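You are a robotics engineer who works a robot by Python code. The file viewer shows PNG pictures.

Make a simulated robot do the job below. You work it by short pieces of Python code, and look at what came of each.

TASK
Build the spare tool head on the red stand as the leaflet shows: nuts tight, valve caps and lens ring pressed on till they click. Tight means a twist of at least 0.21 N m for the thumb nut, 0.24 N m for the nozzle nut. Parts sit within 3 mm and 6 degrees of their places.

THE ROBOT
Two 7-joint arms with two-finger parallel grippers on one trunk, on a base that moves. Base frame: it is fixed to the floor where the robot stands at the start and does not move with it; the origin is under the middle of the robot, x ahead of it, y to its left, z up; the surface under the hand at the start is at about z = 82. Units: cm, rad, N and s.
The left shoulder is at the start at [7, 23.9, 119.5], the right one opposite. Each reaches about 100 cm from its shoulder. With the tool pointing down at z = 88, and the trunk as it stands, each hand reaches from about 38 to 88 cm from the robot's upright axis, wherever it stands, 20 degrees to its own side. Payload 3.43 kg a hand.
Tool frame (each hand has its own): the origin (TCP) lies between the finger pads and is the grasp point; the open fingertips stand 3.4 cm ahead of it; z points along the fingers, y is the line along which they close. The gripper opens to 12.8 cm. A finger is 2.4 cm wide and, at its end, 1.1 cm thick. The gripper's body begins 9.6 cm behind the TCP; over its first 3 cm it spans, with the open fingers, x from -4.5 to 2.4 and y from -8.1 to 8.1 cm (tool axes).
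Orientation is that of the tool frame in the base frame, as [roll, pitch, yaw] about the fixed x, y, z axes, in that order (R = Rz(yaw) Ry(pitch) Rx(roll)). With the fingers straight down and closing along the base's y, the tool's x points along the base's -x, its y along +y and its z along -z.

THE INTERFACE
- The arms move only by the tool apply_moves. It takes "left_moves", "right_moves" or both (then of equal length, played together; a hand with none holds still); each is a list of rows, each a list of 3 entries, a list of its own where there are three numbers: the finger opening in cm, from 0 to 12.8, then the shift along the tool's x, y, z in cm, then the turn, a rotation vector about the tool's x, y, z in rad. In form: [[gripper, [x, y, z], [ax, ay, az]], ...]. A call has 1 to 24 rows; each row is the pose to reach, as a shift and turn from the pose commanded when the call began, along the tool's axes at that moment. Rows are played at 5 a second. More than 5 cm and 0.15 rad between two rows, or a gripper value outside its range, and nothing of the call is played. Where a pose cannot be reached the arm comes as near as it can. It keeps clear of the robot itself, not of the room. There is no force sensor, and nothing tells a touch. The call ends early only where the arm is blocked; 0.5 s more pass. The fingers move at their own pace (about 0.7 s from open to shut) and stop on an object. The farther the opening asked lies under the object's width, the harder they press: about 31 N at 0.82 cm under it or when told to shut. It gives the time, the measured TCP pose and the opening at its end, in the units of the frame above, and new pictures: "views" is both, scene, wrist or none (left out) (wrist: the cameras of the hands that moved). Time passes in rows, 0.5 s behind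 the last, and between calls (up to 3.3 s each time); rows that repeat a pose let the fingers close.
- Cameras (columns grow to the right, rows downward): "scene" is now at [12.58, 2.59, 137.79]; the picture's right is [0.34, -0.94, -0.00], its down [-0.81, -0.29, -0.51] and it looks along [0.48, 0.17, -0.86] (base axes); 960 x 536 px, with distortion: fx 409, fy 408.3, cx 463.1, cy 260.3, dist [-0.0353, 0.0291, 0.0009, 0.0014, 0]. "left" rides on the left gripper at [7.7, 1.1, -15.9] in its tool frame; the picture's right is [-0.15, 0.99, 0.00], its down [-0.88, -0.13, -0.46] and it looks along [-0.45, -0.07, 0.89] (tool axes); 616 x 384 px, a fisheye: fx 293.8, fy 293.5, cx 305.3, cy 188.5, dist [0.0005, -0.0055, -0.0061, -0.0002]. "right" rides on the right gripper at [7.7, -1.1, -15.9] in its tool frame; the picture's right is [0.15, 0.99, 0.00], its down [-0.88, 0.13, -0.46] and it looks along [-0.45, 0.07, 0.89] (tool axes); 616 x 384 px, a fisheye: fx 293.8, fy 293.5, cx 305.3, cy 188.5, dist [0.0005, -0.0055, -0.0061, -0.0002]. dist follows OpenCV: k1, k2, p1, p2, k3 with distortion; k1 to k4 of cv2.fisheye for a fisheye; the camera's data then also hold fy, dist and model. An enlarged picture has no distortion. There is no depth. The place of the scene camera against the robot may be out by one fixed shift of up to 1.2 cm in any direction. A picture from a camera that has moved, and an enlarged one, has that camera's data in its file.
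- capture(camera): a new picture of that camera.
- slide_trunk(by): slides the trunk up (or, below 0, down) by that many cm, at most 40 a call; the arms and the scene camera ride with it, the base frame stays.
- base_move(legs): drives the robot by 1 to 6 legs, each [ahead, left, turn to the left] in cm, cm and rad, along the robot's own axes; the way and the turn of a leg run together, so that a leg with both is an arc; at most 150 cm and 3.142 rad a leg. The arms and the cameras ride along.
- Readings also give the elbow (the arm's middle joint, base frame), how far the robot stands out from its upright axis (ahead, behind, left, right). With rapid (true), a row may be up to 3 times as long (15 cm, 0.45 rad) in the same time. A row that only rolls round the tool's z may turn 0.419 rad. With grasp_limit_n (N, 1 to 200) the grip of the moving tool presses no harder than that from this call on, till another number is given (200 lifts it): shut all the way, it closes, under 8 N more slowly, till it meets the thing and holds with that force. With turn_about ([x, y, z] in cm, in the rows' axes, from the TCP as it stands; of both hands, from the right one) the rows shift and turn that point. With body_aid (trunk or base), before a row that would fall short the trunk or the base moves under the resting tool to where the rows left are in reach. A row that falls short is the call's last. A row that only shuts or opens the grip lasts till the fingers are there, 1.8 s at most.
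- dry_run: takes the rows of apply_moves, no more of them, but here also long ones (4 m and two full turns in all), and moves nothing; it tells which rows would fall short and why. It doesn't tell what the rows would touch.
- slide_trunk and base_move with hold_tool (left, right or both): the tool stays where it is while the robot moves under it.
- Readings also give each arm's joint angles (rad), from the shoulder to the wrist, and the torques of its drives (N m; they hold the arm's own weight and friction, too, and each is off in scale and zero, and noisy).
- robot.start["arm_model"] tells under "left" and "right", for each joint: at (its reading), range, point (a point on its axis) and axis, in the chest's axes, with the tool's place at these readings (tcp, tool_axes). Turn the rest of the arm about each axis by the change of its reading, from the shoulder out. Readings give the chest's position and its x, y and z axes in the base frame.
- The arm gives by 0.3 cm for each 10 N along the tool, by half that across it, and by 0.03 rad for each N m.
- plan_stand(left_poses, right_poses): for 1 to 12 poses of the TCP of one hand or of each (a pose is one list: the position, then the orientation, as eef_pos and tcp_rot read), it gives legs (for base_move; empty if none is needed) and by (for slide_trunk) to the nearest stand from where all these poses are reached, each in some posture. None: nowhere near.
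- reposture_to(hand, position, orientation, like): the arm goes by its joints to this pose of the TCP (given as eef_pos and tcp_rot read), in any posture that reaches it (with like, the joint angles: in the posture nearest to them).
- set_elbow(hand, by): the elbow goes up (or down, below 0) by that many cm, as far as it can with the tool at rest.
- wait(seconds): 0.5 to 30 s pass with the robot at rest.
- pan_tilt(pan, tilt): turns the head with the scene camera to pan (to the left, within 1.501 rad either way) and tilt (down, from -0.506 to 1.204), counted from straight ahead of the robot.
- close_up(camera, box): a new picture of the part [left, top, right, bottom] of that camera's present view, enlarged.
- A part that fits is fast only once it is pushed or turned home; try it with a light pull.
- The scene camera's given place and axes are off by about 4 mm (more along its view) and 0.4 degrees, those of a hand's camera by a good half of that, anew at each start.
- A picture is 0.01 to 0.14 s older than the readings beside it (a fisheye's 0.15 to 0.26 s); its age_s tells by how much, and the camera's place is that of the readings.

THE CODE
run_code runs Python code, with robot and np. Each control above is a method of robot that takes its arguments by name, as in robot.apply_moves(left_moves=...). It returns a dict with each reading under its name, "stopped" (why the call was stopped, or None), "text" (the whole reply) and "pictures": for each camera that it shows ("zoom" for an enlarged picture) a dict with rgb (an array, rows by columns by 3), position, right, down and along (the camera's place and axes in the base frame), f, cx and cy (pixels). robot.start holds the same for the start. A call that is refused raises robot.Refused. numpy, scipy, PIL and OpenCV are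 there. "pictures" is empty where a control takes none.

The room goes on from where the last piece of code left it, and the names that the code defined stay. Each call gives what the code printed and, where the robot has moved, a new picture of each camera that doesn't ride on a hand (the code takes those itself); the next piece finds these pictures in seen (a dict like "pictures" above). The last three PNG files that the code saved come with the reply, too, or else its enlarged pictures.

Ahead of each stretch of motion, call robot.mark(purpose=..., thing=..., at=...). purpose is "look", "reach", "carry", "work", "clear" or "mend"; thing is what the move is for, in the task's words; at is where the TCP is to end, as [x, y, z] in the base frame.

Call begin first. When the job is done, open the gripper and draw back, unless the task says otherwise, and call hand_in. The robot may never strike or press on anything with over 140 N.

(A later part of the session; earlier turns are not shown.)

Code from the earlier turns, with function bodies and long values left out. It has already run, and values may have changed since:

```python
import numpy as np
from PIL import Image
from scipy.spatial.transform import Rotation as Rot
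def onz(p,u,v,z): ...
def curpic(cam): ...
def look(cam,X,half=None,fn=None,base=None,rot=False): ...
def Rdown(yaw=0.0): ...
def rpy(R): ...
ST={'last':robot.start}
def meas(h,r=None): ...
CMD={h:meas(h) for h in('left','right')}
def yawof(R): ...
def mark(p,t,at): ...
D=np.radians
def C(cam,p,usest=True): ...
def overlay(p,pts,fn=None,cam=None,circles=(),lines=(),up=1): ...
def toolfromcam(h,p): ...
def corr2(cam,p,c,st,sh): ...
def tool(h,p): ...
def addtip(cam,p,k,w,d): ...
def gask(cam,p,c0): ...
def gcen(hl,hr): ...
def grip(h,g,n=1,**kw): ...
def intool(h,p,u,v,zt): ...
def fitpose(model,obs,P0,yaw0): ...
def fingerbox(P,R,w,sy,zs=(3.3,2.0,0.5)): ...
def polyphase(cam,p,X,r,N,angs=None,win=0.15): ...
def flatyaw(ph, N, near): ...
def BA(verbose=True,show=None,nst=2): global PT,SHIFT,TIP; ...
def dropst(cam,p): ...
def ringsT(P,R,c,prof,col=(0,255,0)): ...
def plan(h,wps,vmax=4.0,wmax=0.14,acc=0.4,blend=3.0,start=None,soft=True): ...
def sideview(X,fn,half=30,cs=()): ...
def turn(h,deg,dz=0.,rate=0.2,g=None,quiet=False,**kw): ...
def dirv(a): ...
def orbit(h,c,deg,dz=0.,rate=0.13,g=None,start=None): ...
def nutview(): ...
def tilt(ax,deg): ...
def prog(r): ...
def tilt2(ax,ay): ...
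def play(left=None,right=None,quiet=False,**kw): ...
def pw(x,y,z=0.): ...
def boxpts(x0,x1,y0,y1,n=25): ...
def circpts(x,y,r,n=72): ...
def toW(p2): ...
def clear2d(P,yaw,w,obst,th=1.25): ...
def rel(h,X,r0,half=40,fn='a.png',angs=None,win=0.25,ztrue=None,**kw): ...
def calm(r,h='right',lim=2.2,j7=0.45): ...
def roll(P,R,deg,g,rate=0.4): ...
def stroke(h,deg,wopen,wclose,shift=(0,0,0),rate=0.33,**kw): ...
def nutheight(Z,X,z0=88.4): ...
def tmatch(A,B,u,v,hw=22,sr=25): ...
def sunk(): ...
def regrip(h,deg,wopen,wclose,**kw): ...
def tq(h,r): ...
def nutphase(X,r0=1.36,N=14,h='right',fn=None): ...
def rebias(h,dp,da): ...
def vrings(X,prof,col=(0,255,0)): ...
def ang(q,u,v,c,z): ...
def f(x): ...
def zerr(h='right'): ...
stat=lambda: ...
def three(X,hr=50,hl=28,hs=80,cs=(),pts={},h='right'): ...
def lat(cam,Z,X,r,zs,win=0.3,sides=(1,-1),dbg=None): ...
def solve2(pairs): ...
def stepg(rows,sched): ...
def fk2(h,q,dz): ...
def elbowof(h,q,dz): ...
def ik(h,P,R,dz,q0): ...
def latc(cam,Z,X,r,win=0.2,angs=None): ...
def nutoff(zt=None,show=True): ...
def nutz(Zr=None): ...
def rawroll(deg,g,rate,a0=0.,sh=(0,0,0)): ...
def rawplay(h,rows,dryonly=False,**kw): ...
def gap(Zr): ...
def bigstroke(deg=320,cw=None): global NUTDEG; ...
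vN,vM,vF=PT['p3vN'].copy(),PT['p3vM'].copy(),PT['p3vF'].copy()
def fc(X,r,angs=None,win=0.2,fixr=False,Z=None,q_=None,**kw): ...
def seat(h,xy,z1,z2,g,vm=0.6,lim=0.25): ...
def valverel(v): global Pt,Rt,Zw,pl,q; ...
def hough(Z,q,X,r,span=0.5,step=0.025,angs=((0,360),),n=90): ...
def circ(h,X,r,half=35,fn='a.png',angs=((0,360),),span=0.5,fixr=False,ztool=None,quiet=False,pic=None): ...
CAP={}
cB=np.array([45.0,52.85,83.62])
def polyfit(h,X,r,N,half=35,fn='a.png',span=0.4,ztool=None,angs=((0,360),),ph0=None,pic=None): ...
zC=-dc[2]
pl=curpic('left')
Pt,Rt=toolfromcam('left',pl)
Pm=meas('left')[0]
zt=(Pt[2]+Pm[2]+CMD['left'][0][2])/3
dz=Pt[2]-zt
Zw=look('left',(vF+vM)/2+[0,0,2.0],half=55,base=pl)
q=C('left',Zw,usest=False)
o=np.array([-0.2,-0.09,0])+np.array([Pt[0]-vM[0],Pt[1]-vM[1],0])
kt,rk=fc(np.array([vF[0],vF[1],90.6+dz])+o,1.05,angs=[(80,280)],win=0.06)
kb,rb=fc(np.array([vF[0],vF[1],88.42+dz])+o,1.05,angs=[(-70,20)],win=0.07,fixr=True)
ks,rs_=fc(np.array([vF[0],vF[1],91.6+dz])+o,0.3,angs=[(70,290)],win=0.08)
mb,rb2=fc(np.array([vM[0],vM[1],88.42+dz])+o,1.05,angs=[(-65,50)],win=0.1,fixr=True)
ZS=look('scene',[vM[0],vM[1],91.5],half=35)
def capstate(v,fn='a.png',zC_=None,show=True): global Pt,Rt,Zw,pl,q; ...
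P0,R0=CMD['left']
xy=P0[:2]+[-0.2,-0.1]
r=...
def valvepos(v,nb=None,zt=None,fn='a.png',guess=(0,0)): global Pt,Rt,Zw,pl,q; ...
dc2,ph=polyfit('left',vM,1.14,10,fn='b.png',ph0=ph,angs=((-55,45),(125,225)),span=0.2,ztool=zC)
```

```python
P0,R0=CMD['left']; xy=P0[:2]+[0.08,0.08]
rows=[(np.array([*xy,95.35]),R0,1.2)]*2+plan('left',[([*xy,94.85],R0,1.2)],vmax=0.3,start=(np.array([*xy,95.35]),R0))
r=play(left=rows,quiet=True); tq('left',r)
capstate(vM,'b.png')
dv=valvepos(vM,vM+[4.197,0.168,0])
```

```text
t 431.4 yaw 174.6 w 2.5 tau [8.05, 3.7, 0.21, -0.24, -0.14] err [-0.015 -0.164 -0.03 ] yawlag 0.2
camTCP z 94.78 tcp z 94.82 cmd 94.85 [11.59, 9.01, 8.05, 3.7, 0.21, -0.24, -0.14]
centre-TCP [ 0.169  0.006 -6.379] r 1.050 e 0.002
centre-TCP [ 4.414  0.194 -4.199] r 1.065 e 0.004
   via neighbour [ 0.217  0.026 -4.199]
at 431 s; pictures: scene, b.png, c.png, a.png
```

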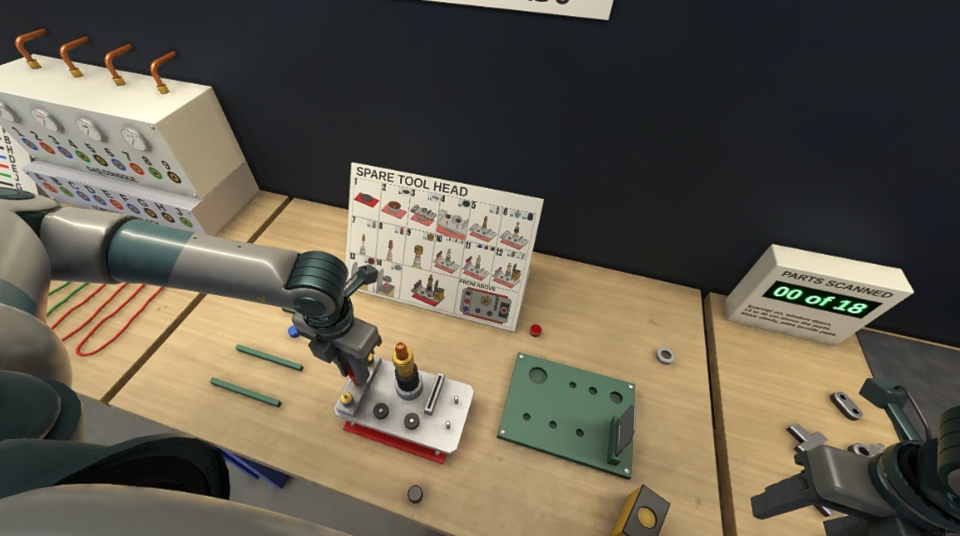

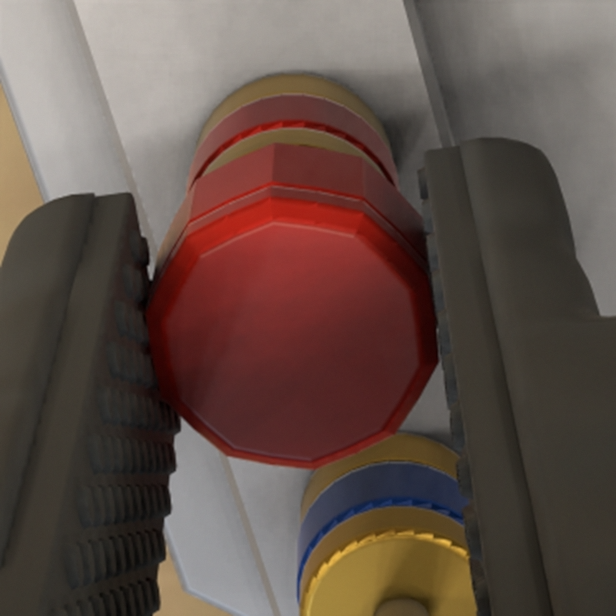

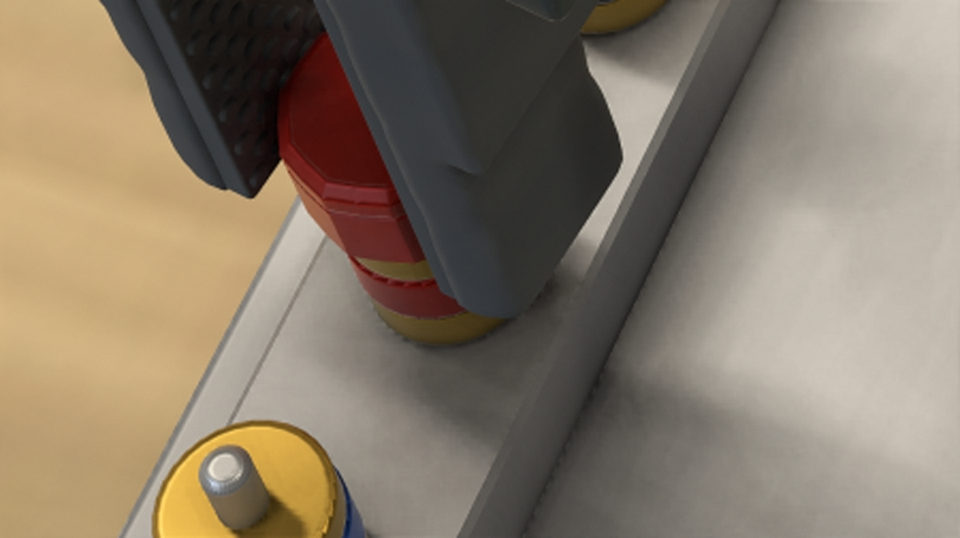

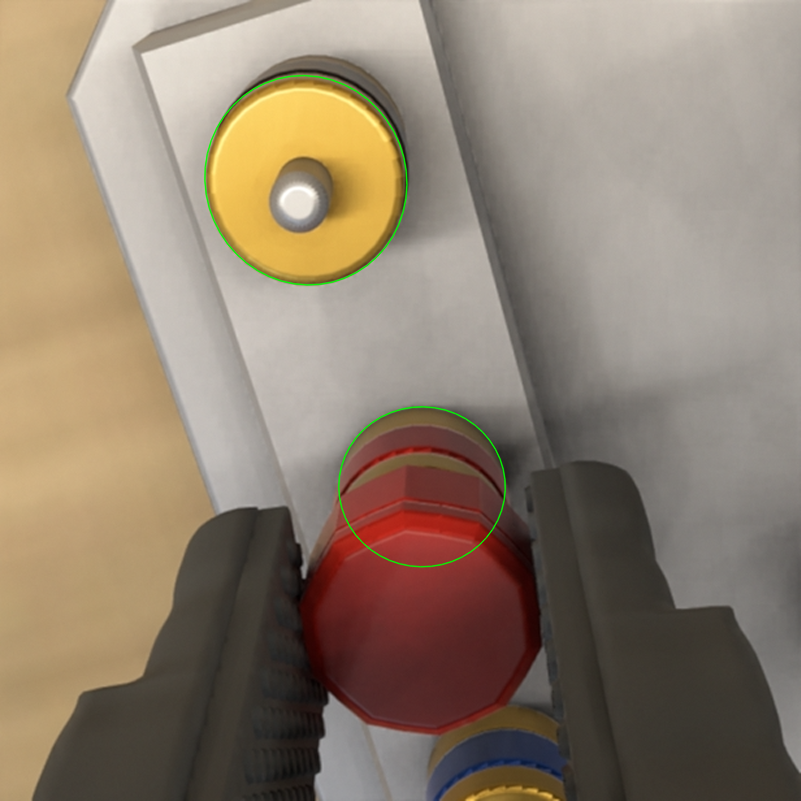

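```python
P0,R0=CMD['left']; xy=P0[:2]+[0.09,0.0]
mark('work','red cap',[*xy,94.25])
r=play(left=plan('left',[([*xy,94.05],R0,1.2)],vmax=0.35),quiet=True); tq('left',r)
capstate(vM,'b.png'); ZwA=Zw
r=play(left=plan('left',[([*xy,93.55],R0,1.2)],vmax=0.3),quiet=True); tq('left',r)
capstate(vM,'a.png'); ZwB=Zw
```

```text
t 432.7 yaw 174.6 w 2.5 tau [5.71, 1.6, -0.15, -0.78, -0.13] err [-0.055 -0.154  0.33 ] yawlag -0.8
camTCP z 94.45 tcp z 94.38 cmd 94.05 [8.42, 7.46, 5.71, 1.6, -0.15, -0.78, -0.13]
t 433.8 yaw 174.7 w 2.5 tau [4.05, -0.57, -0.65, -1.33, -0.15] err [-0.045 -0.174  0.82 ] yawlag 1.2
camTCP z 94.43 tcp z 94.37 cmd 93.55 [7.01, 6.61, 4.05, -0.57, -0.65, -1.33, -0.15]
at 434 s; pictures: scene, b.png, a.png, c.png
```

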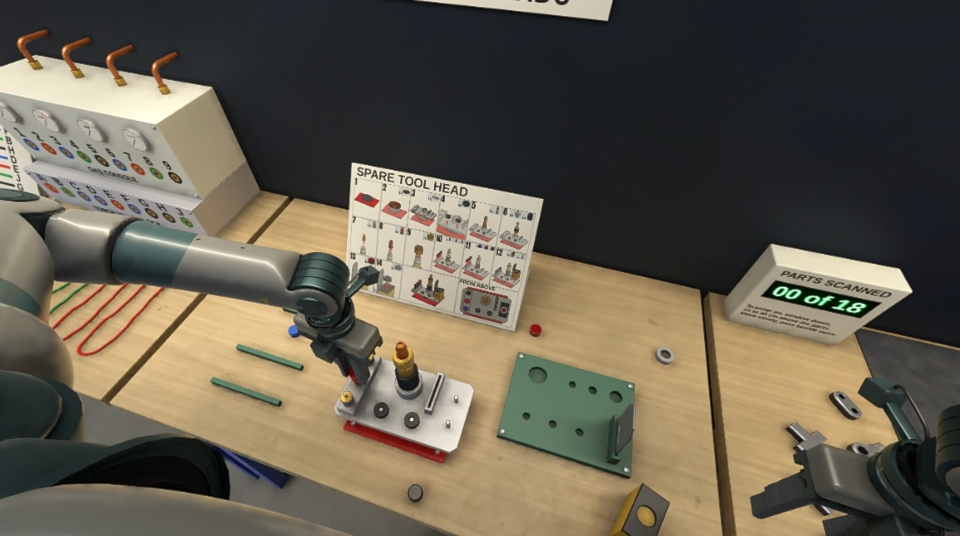

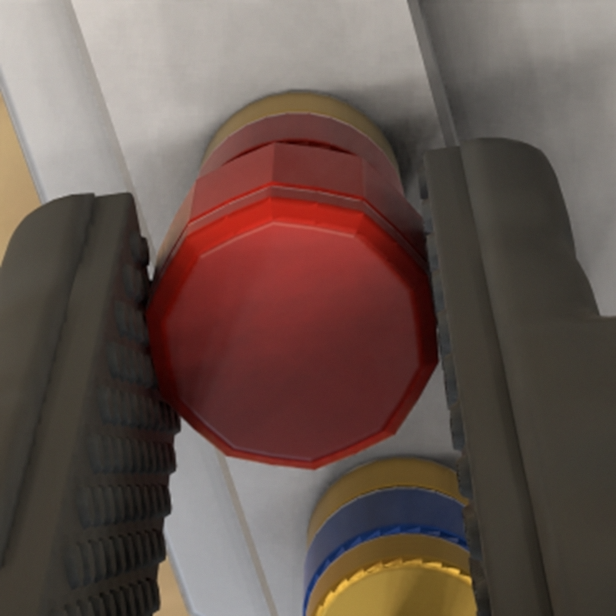

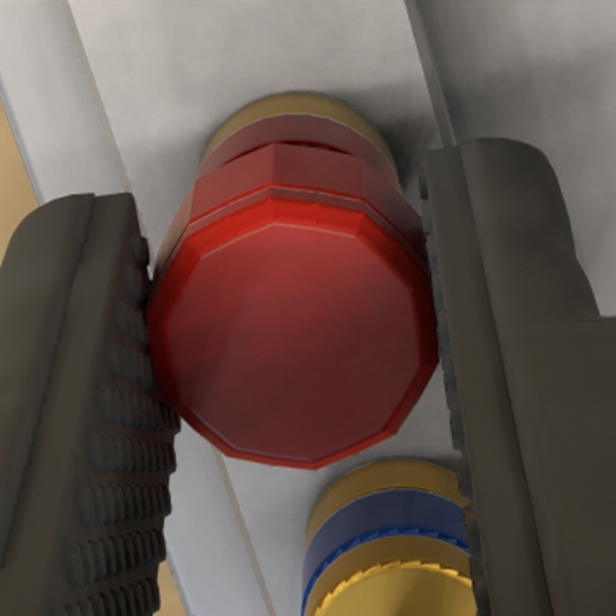

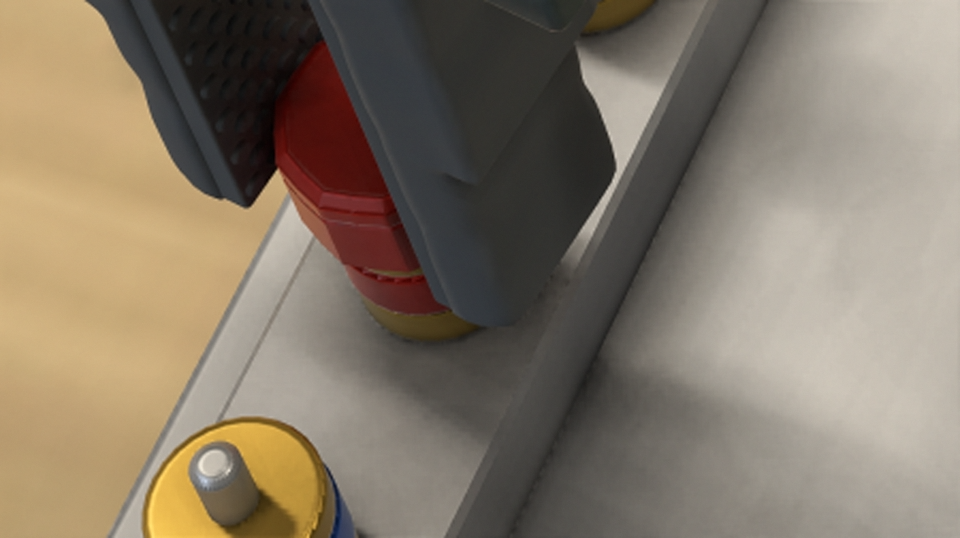

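```python
P0,R0=CMD['left']; xy=P0[:2]
r=play(left=plan('left',[([*xy,93.1],R0,1.2)],vmax=0.3),quiet=True); tq('left',r)
capstate(vM,'a.png'); ZwC=Zw
for A,B_ in((ZwA,ZwB),(ZwB,ZwC)): print('valve foot',tmatch(A,B_,300,105),'cap',tmatch(A,B_,290,200),'blue',tmatch(A,B_,400,520))
```

```text
t 434.9 yaw 174.6 w 2.55 tau [2.24, -1.41, -0.59, -1.76, -0.15] err [ 0.035 -0.064  0.96 ] yawlag 0.3
camTCP z 94.08 tcp z 94.06 cmd 93.10 [3.91, 5.25, 2.24, -1.41, -0.59, -1.76, -0.15]
valve foot (array([-1.07 ,  1.018]), np.float32(0.9952704)) cap (array([-0.661,  0.23 ]), np.float32(0.97239846)) blue (array([-1.676,  1.378]), np.float32(0.9843056))
valve foot (array([-0.486,  8.645]), np.float32(0.99237674)) cap (array([0.698, 8.069]), np.float32(0.96534675)) blue (array([-0.256, 11.579]), np.float32(0.9831422))
at 435 s; pictures: scene, a.png, c.png
```

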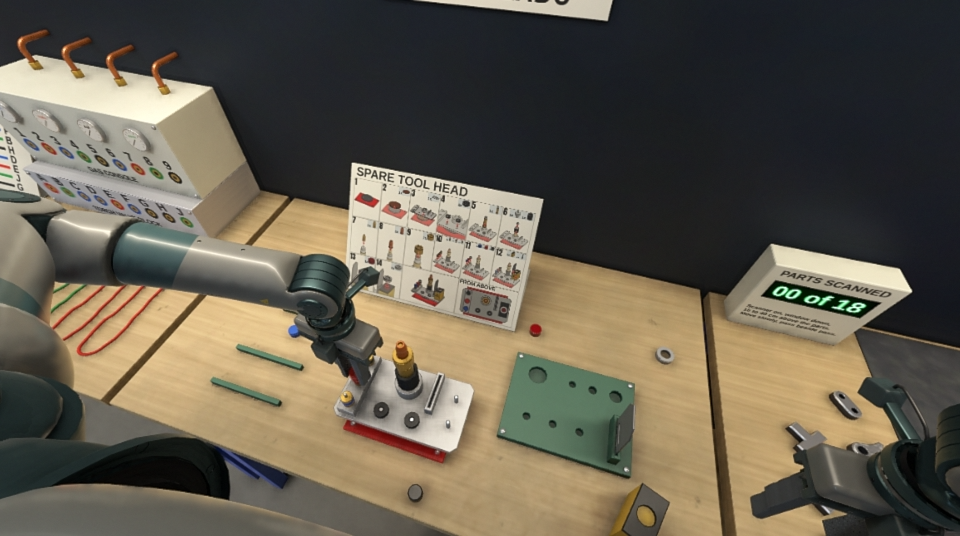

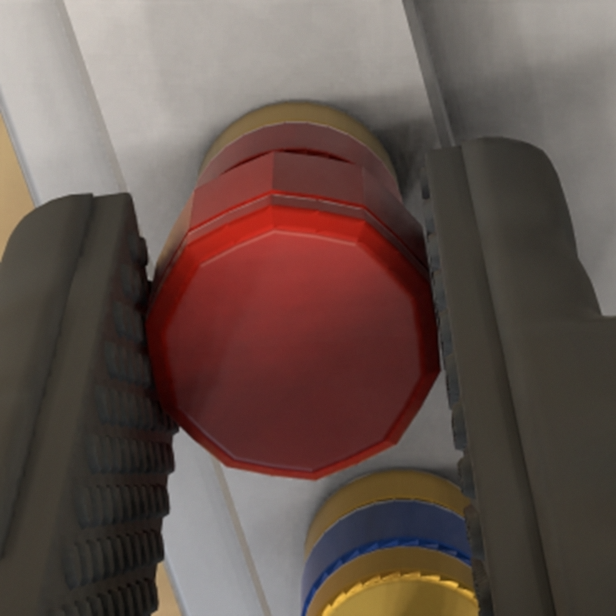

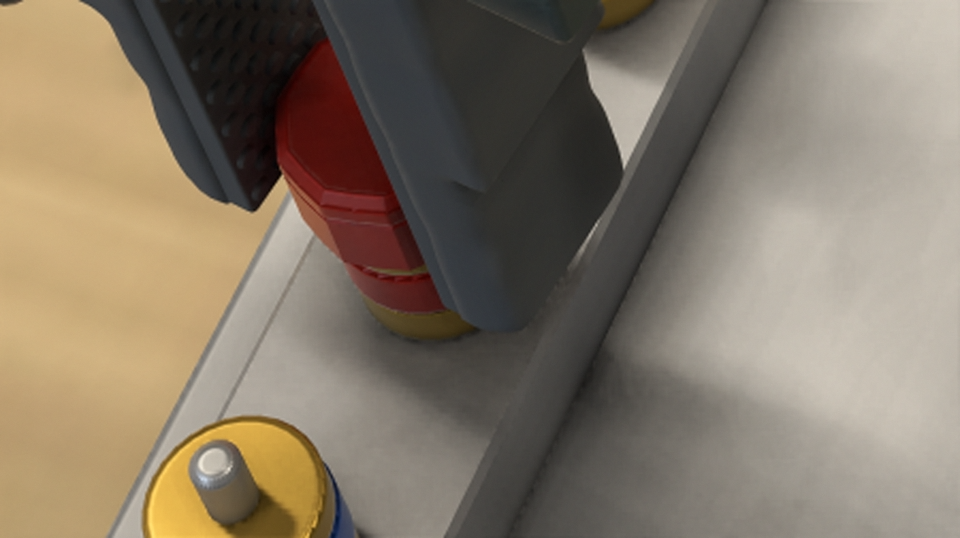

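```python
P0,R0=CMD['left']; xy=P0[:2]
r=play(left=plan('left',[([*xy,94.5],R0,1.2)],vmax=0.5),quiet=True); tq('left',r)
capstate(vM,'a.png'); ZwD=Zw
print('valve foot',tmatch(ZwC,ZwD,300,113),'cap',tmatch(ZwC,ZwD,290,208),'blue',tmatch(ZwC,ZwD,400,530))
```

```text
t 436.4 yaw 174.6 w 2.48 tau [8.53, 4.49, 0.17, -0.29, -0.07] err [-0.095 -0.124 -0.08 ] yawlag 0.3
camTCP z 94.38 tcp z 94.42 cmd 94.50 [12.63, 9.03, 8.53, 4.49, 0.17, -0.29, -0.07]
valve foot (array([1.34, 0.4 ]), np.float32(0.8577154)) cap (array([0.968, 6.085]), np.float32(0.9503967)) blue (array([-0.281, -5.001]), np.float32(0.9881723))
at 436 s; pictures: scene, a.png, c.png
```

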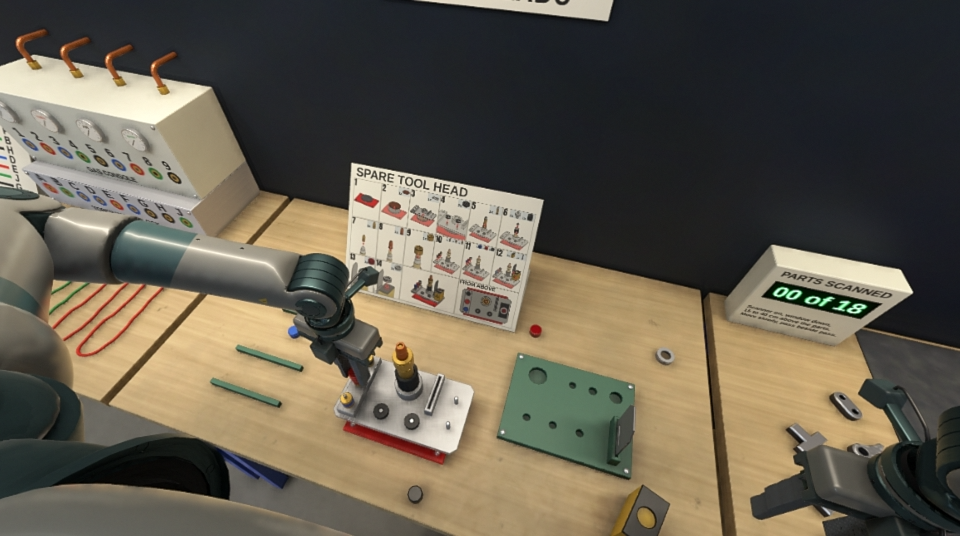

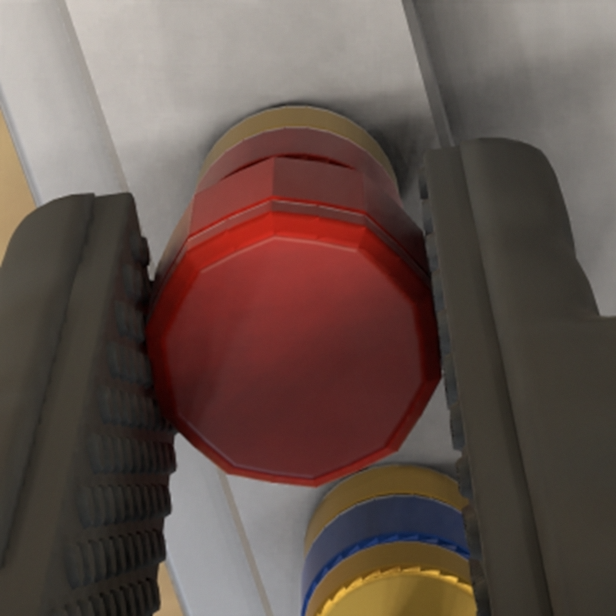

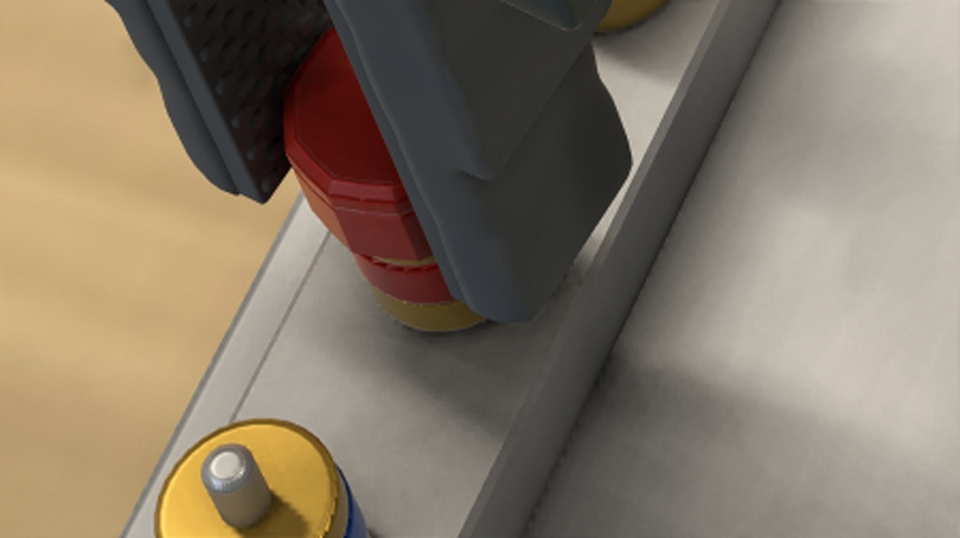

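```python
P0,R0=CMD['left']; xy=P0[:2]
r=play(left=plan('left',[([*xy,93.75],R0,1.2)],vmax=0.6),quiet=True); tq('left',r)
capstate(vM,'b.png')
Zc=look('scene',cB,half=30); qc=C('scene',Zc)
phB=polyphase('scene',Zc,CAP['B'][1]-[0,0,0.12],1.27,10,angs=[(-40,140)],win=0.12); print(phB)
yB=flatyaw(phB[0],10,178); print(yB); Rc=Rdown(D(yB))
q=C('scene',curpic('scene'))
for uv in [(283,310),(310,318),(293,297),(319,304),(238,349),(301,370)]: print(uv,onz(q,*uv,82.5))
```

```text
t 437.5 yaw 174.6 w 2.48 tau [5.74, 2.1, 0.07, -0.97, -0.17] err [-0.105 -0.084  0.47 ] yawlag 0.3
camTCP z 94.16 tcp z 94.22 cmd 93.75 [8.27, 6.76, 5.74, 2.1, 0.07, -0.97, -0.17]
(np.float64(1.1971589053019385), np.float64(0.022866802235590383), np.float64(1.3022638903047217))
181.19715890530193
(283, 310) [49.22  59.169 82.5  ]
(310, 318) [49.473 51.973 82.5  ]
(293, 297) [53.195 59.182 82.5  ]
(319, 304) [53.555 52.184 82.5  ]
(238, 349) [37.288 62.216 82.5  ]
(301, 370) [37.772 46.478 82.5  ]
at 438 s; pictures: scene, b.png, c.png
```

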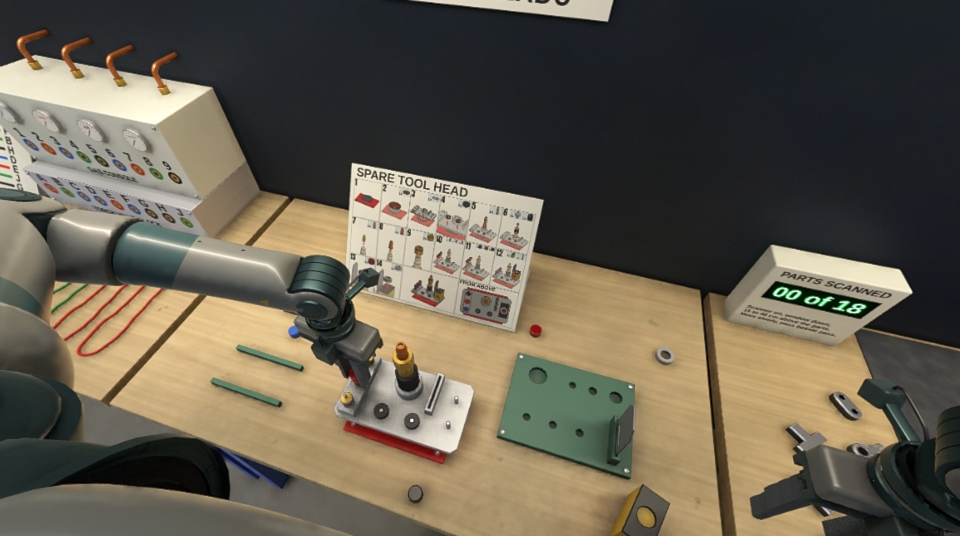

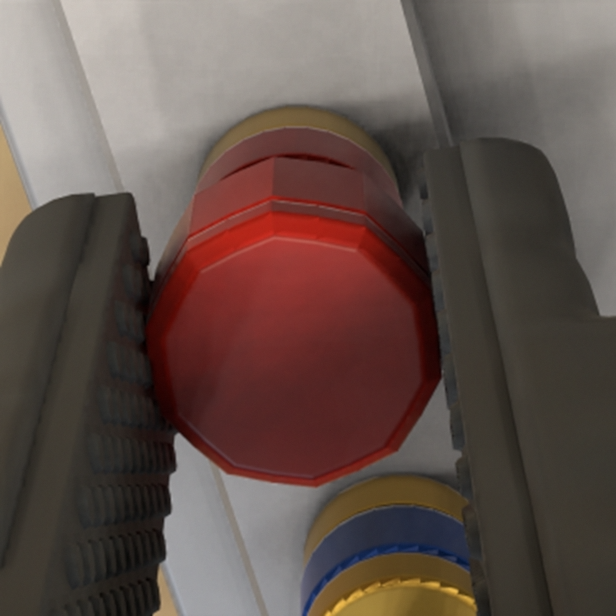

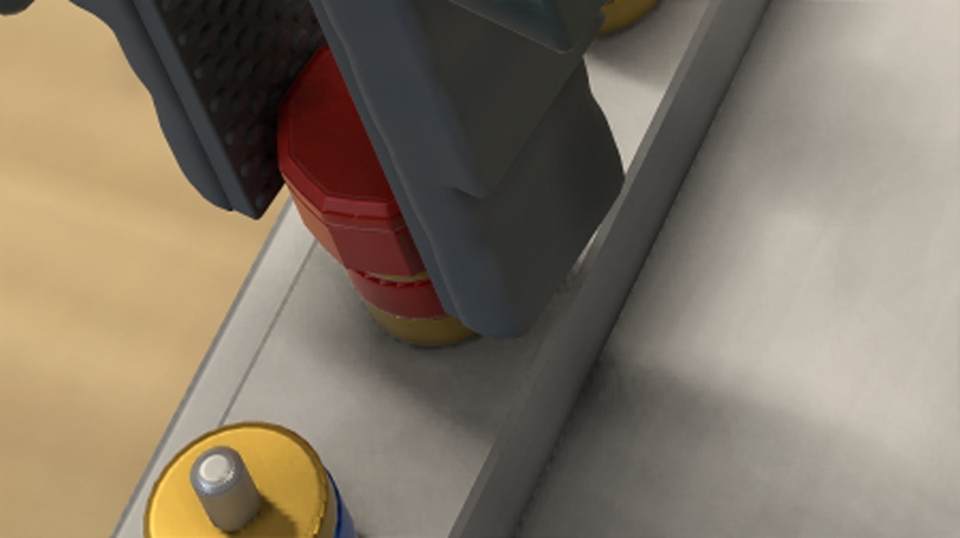

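```python
P0,R0=CMD['left']
mark('clear','red cap',P0+[1,3,4])
play(left=[(P0,R0,4.2)],quiet=True)
Pg=np.array([cB[0]+0.03,cB[1]+0.2,88.0])
rows=plan('left',[(P0+[0,0,4.6],R0,4.2),([Pg[0],Pg[1],95.0],Rc,4.2),(Pg,Rc,4.2)],blend=2.0,acc=0.3)
for r_ in rows[:5]: print(np.round(r_[0],1))
mark('reach','blue cap',[Pg[0],Pg[1],85.65])
r=play(left=rows)
d,ph=polyfit('left',cB,1.14,10,fn='a.png'); print(flatyaw(ph,10,180))
Zs=look('scene',[38,32,90],half=50); Image.fromarray(Zs['rgb']).save('c.png')
```

```text
[37.6 31.4 94.9]
[37.7 31.5 97.2]
[38.6 34.4 97.9]
[39.9 38.  97.3]
[41.1 41.6 96.8]
left t 441.1 pos [45.02 53.05 88.03] yaw -179.0 err [-0.01 -0.    0.03] aerr(mrad) [-5.611  0.891 -2.892] w 4.21 
   q [0.956, 1.269, -1.637, 1.691, -1.869, 0.949, 0.543] tau [11.26, 12.6, 8.64, 1.09, 0.06, -0.27, -0.09] elbow [19.94, 63.96, 131.78] chest [0.4, 0.09, 141.28]
poly-TCP [ 0.05  -0.09  -4.432] phase 32.0 r 1.155 score 1.24
176.0
at 441 s; pictures: scene, a.png, c.png
```

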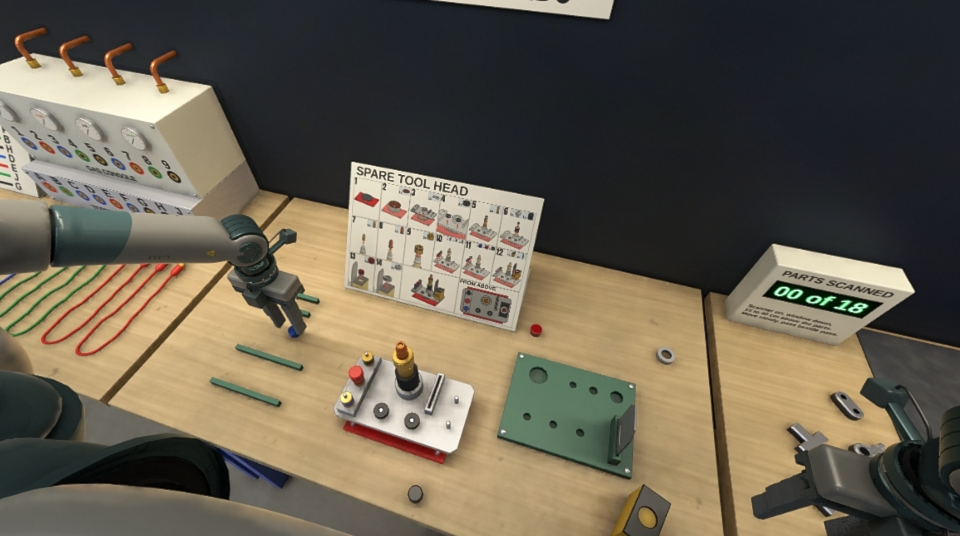

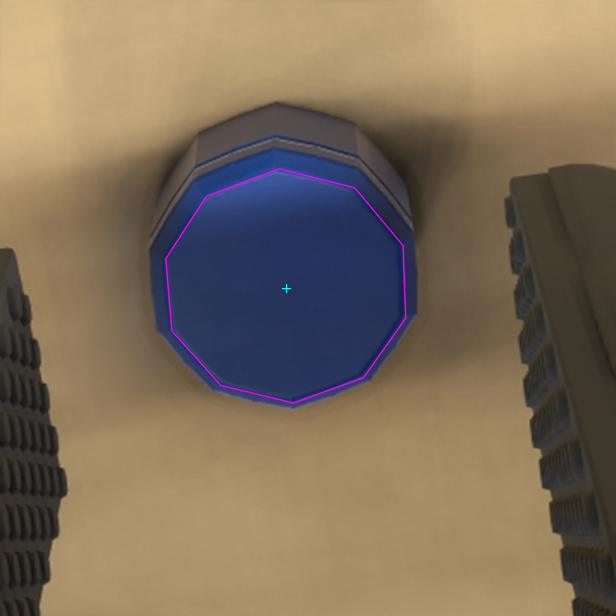

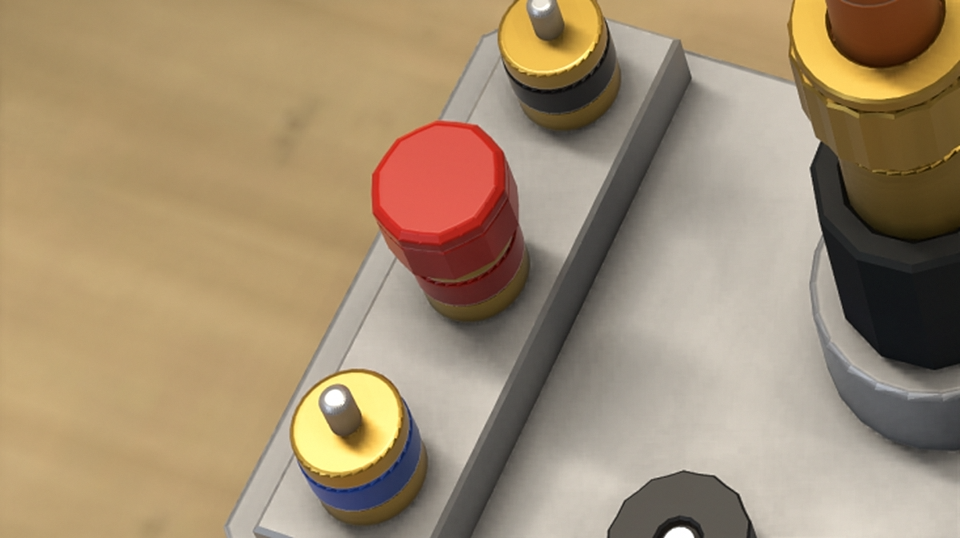

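```python
P0,R0=CMD['left']; P1=np.array([P0[0]+0.04,P0[1]-0.08,85.62]); R1=Rdown(D(176.5))
r=play(left=plan('left',[(P1,R1,4.2)],vmax=1.3),quiet=True); tq('left',r)
d,ph=polyfit('left',cB,1.14,10,fn=None,ph0=ph)
if np.linalg.norm(d[:2])>0.13:
    P1=P1+[d[0]*0.8,d[1]*0.8,0]; rows=[(P1,R1,4.2),(P1,R1,1.2)]
else: rows=[(P1,R1,1.2)]
r=play(left=rows,quiet=True,grasp_limit_n=40); tq('left',r)
assert 2.3<r['left_width']<2.7
dc,ph=polyfit('left',cB,1.14,10,fn=None,ph0=ph,angs=((-55,45),(125,225)),span=0.2); zC=-dc[2]
P0,R0=CMD['left']
Pt_=np.array([vN[0]+0.0-dc[0],vN[1]+0.06-dc[1],95.8])
rows=plan('left',[(P0+[0,0,7.0],R0,1.2),([Pt_[0]+0.8,Pt_[1]+4.5,97.6],R0,1.2),([Pt_[0],Pt_[1],97.0],R0,1.2),(Pt_,R0,1.2)],blend=3,acc=0.3)
for r_ in rows[-8:]: print(np.round(r_[0],1))
mark('carry','blue cap',[Pt_[0],Pt_[1],94.4])
r=play(left=rows)
dv=valvepos(vN)
dc2,ph=polyfit('left',vN,1.14,10,fn='b.png',ph0=ph,angs=((-55,45),(125,225)),span=0.2,ztool=zC)
```

```text
t 442.4 yaw 176.3 w 4.21 tau [8.41, 0.64, 0.23, -0.3, -0.15] err [-0.05 -0.16 -0.09] yawlag -2.9
poly-TCP [-0.09   0.02  -1.945] phase 32.0 r 1.140 score 1.34
t 443.0 yaw 176.3 w 2.47 tau [8.48, 0.6, 0.17, -0.14, -0.15] err [-0.06 -0.16 -0.1 ] yawlag -2.9
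poly-TCP [-0.14   0.02  -1.941] phase 34.0 r 1.170 score 1.33
[38.9 43.1 95.5]
[37.  40.  96.4]
[35.  36.8 97.2]
[33.9 33.3 97.3]
[33.5 31.3 96.8]
[33.5 31.2 96. ]
[33.5 31.2 95.8]
[33.5 31.2 95.8]
left t 446.0 pos [33.43 31.03 95.69] yaw 176.5 err [-0.074 -0.172 -0.11 ] aerr(mrad) [-1.773 -2.897  0.084] w 2.47 
   q [0.949, 1.157, -1.665, 2.405, -2.251, 1.33, 1.283] tau [9.47, 9.26, 7.11, 4.33, 0.05, -0.14, -0.06] elbow [23.04, 61.96, 129.43] chest [0.36, 0.04, 141.23]
centre-TCP [-0.034  0.142 -7.277] r 1.050 e 0.002
poly-TCP [-0.179  0.054 -1.941] phase 30.0 r 1.170 score 1.55
at 446 s; pictures: scene, a.png, b.png
```

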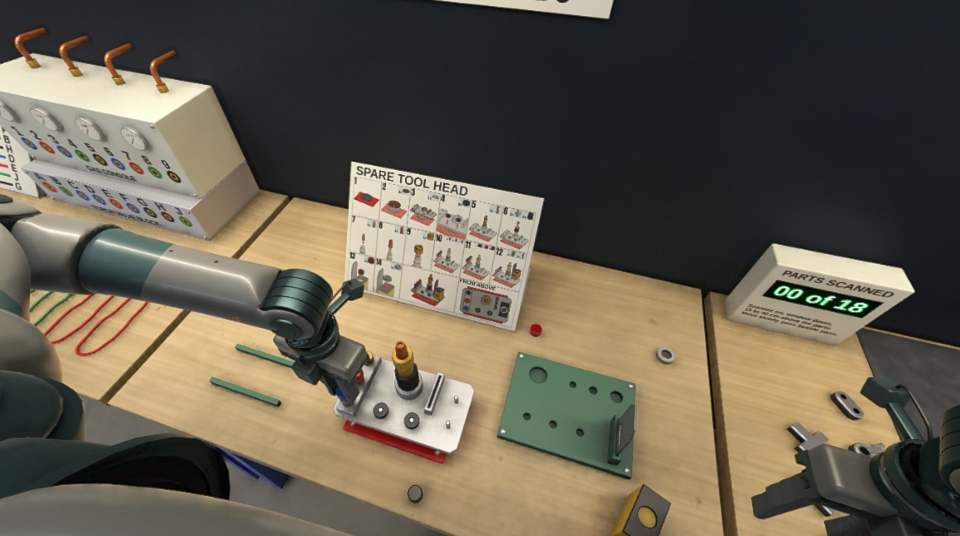

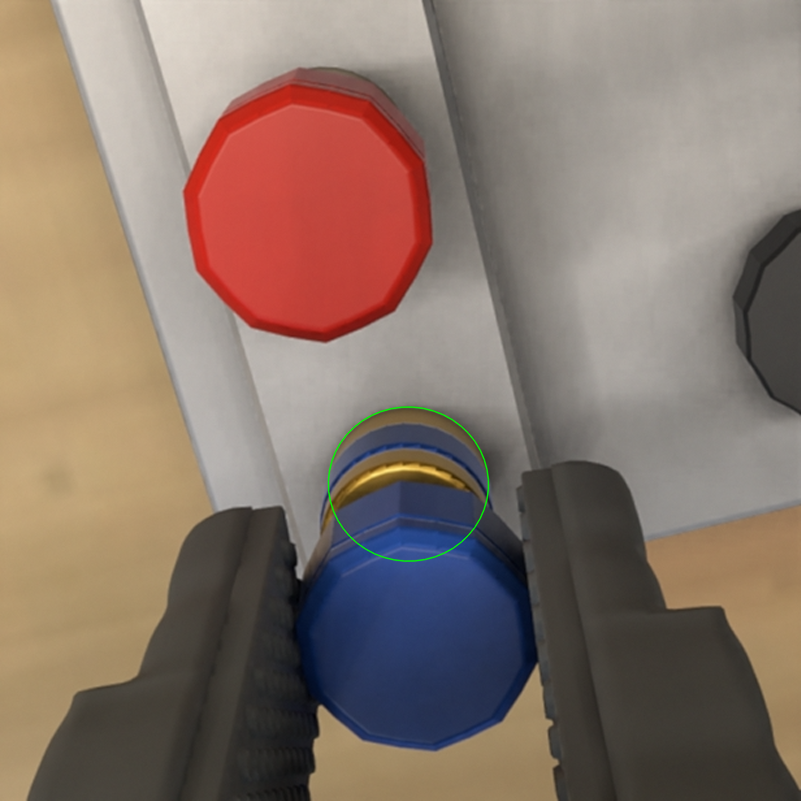

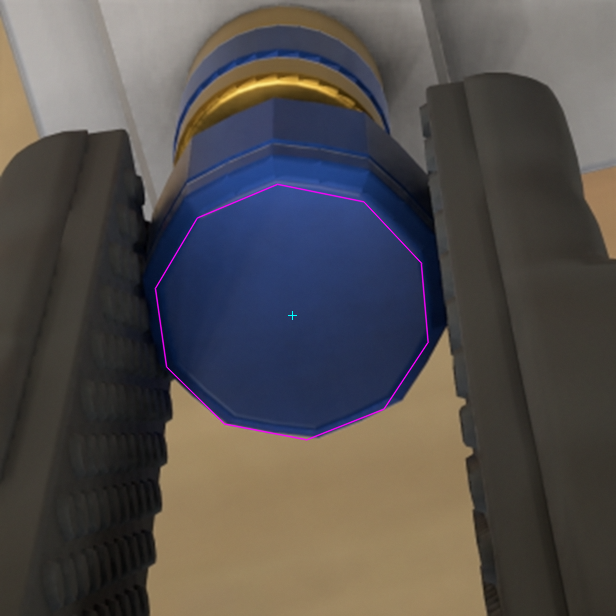

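```python
P0,R0=CMD['left']; xy=P0[:2]+[0.09,0.10]
r=play(left=plan('left',[([*xy,95.6],R0,1.2),([*xy,94.95],R0,1.2)],vmax=0.3,blend=0.1),quiet=True); tq('left',r)
capstate(vN,'b.png'); dv=valvepos(vN)
```

```text
t 447.4 yaw 176.5 w 2.47 tau [6.86, 4.6, 0.02, -0.25, -0.08] err [-0.054 -0.112 -0.25 ] yawlag 0.1
camTCP z 94.85 tcp z 94.70 cmd 94.95 [9.64, 10.38, 6.86, 4.6, 0.02, -0.25, -0.08]
centre-TCP [-0.094 -0.003 -6.357] r 1.050 e 0.003
at 447 s; pictures: scene, b.png, c.png, a.png
```

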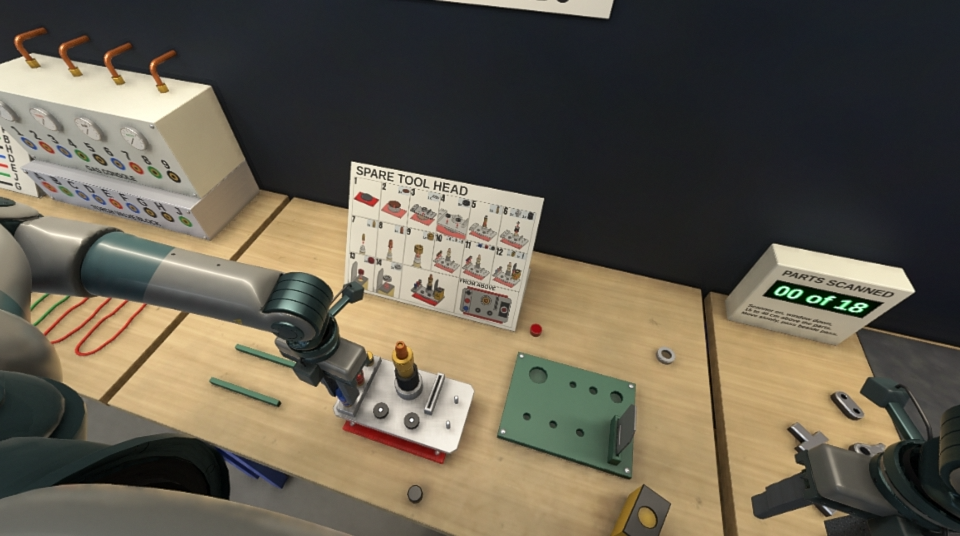

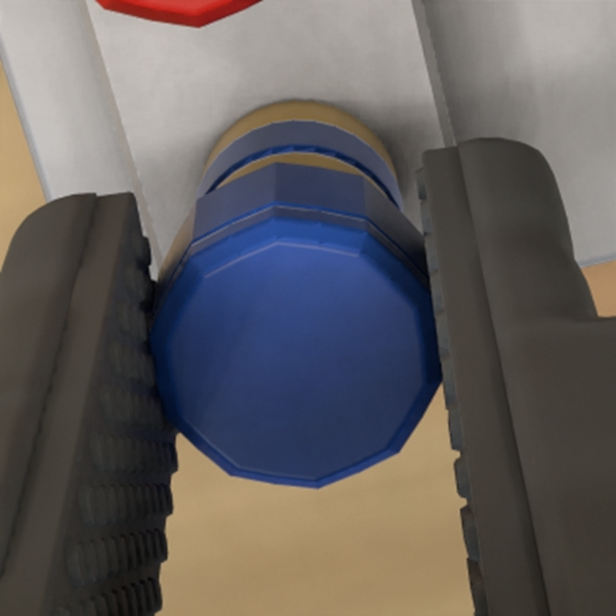

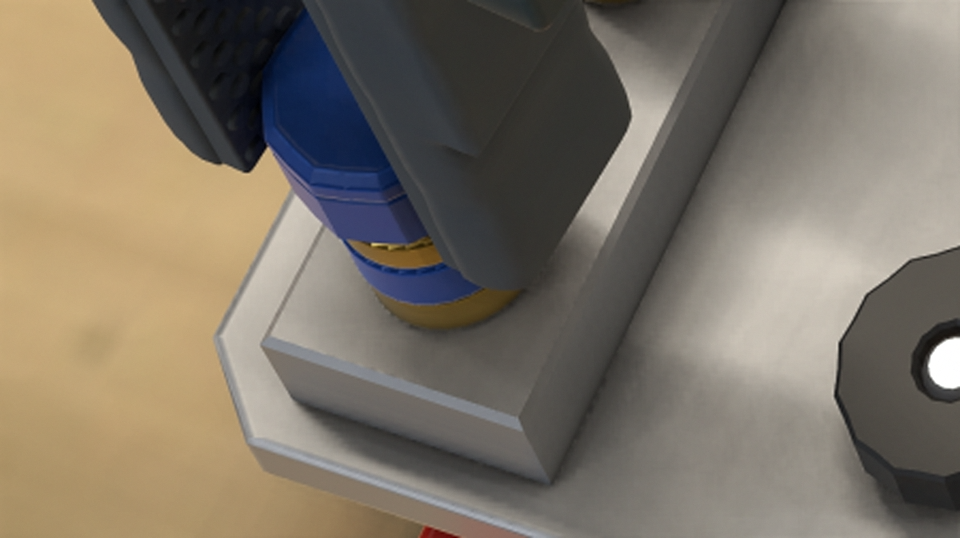

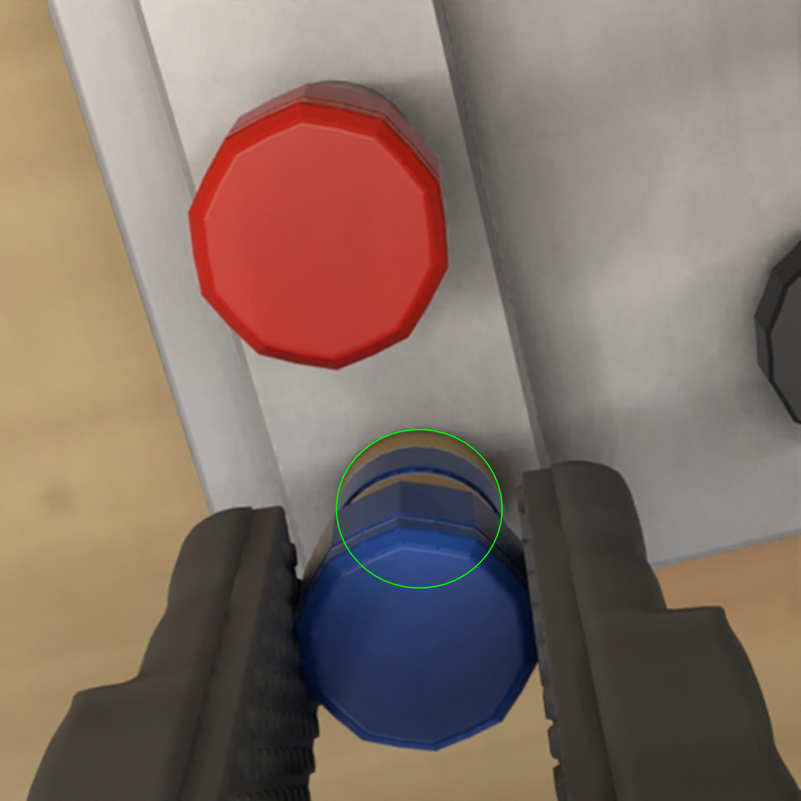

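```python
def presspull(v,name,zp=93.45):
    P0,R0=CMD['left']; xy=P0[:2]
    mark('work',name,[*xy,94.35])
    r=play(left=plan('left',[([*xy,zp],R0,1.2)],vmax=0.45),quiet=True); tq('left',r)
    capstate(v,'b.png'); A=Zw; SA=look('scene',[v[0],v[1],90.8],half=30); z0=(Pt[2]+meas('left')[0][2])/2
    r=play(left=plan('left',[([*xy,z0+0.45],R0,1.2)],vmax=0.6),quiet=True); tq('left',r)
    capstate(v,'a.png'); B_=Zw; SB=look('scene',[v[0],v[1],90.8],half=30)
    Image.fromarray(np.hstack([SA['rgb'][:,240:720],SB['rgb'][:,240:720]])).save('c.png')
    return z0,A,B_,SA,SB
z0,A,B_,SA,SB=presspull(vN,'blue cap')
print('cap',tmatch(A,B_,290,220),'foot',tmatch(A,B_,300,135))
print('scene: block',tmatch(SA,SB,520,420),'foot',tmatch(SA,SB,430,305,hw=18),'cap',tmatch(SA,SB,340,220))
```

```text
t 448.9 yaw 176.5 w 2.47 tau [2.23, -0.44, -0.06, -1.05, -0.11] err [-0.064 -0.112  0.81 ] yawlag 0.1
camTCP z 94.32 tcp z 94.26 cmd 93.45 [3.95, 7.18, 2.23, -0.44, -0.06, -1.05, -0.11]
t 450.2 yaw 176.4 w 2.47 tau [8.2, 4.1, -0.34, -0.38, -0.13] err [ 0.006 -0.132 -0.111] yawlag -0.9
camTCP z 94.65 tcp z 94.63 cmd 94.74 [11.58, 10.02, 8.2, 4.1, -0.34, -0.38, -0.13]
cap (array([ 0.22 , -0.023]), np.float32(0.9876238)) foot (array([-0.316,  0.036]), np.float32(0.9818877))
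scene: block (array([12.951,  0.504]), np.float32(0.9869223)) foot (array([ 8.261, -9.005]), np.float32(0.9615847)) cap (array([  7.82 , -10.052]), np.float32(0.96371514))
at 450 s; pictures: scene, b.png, a.png, c.png
```

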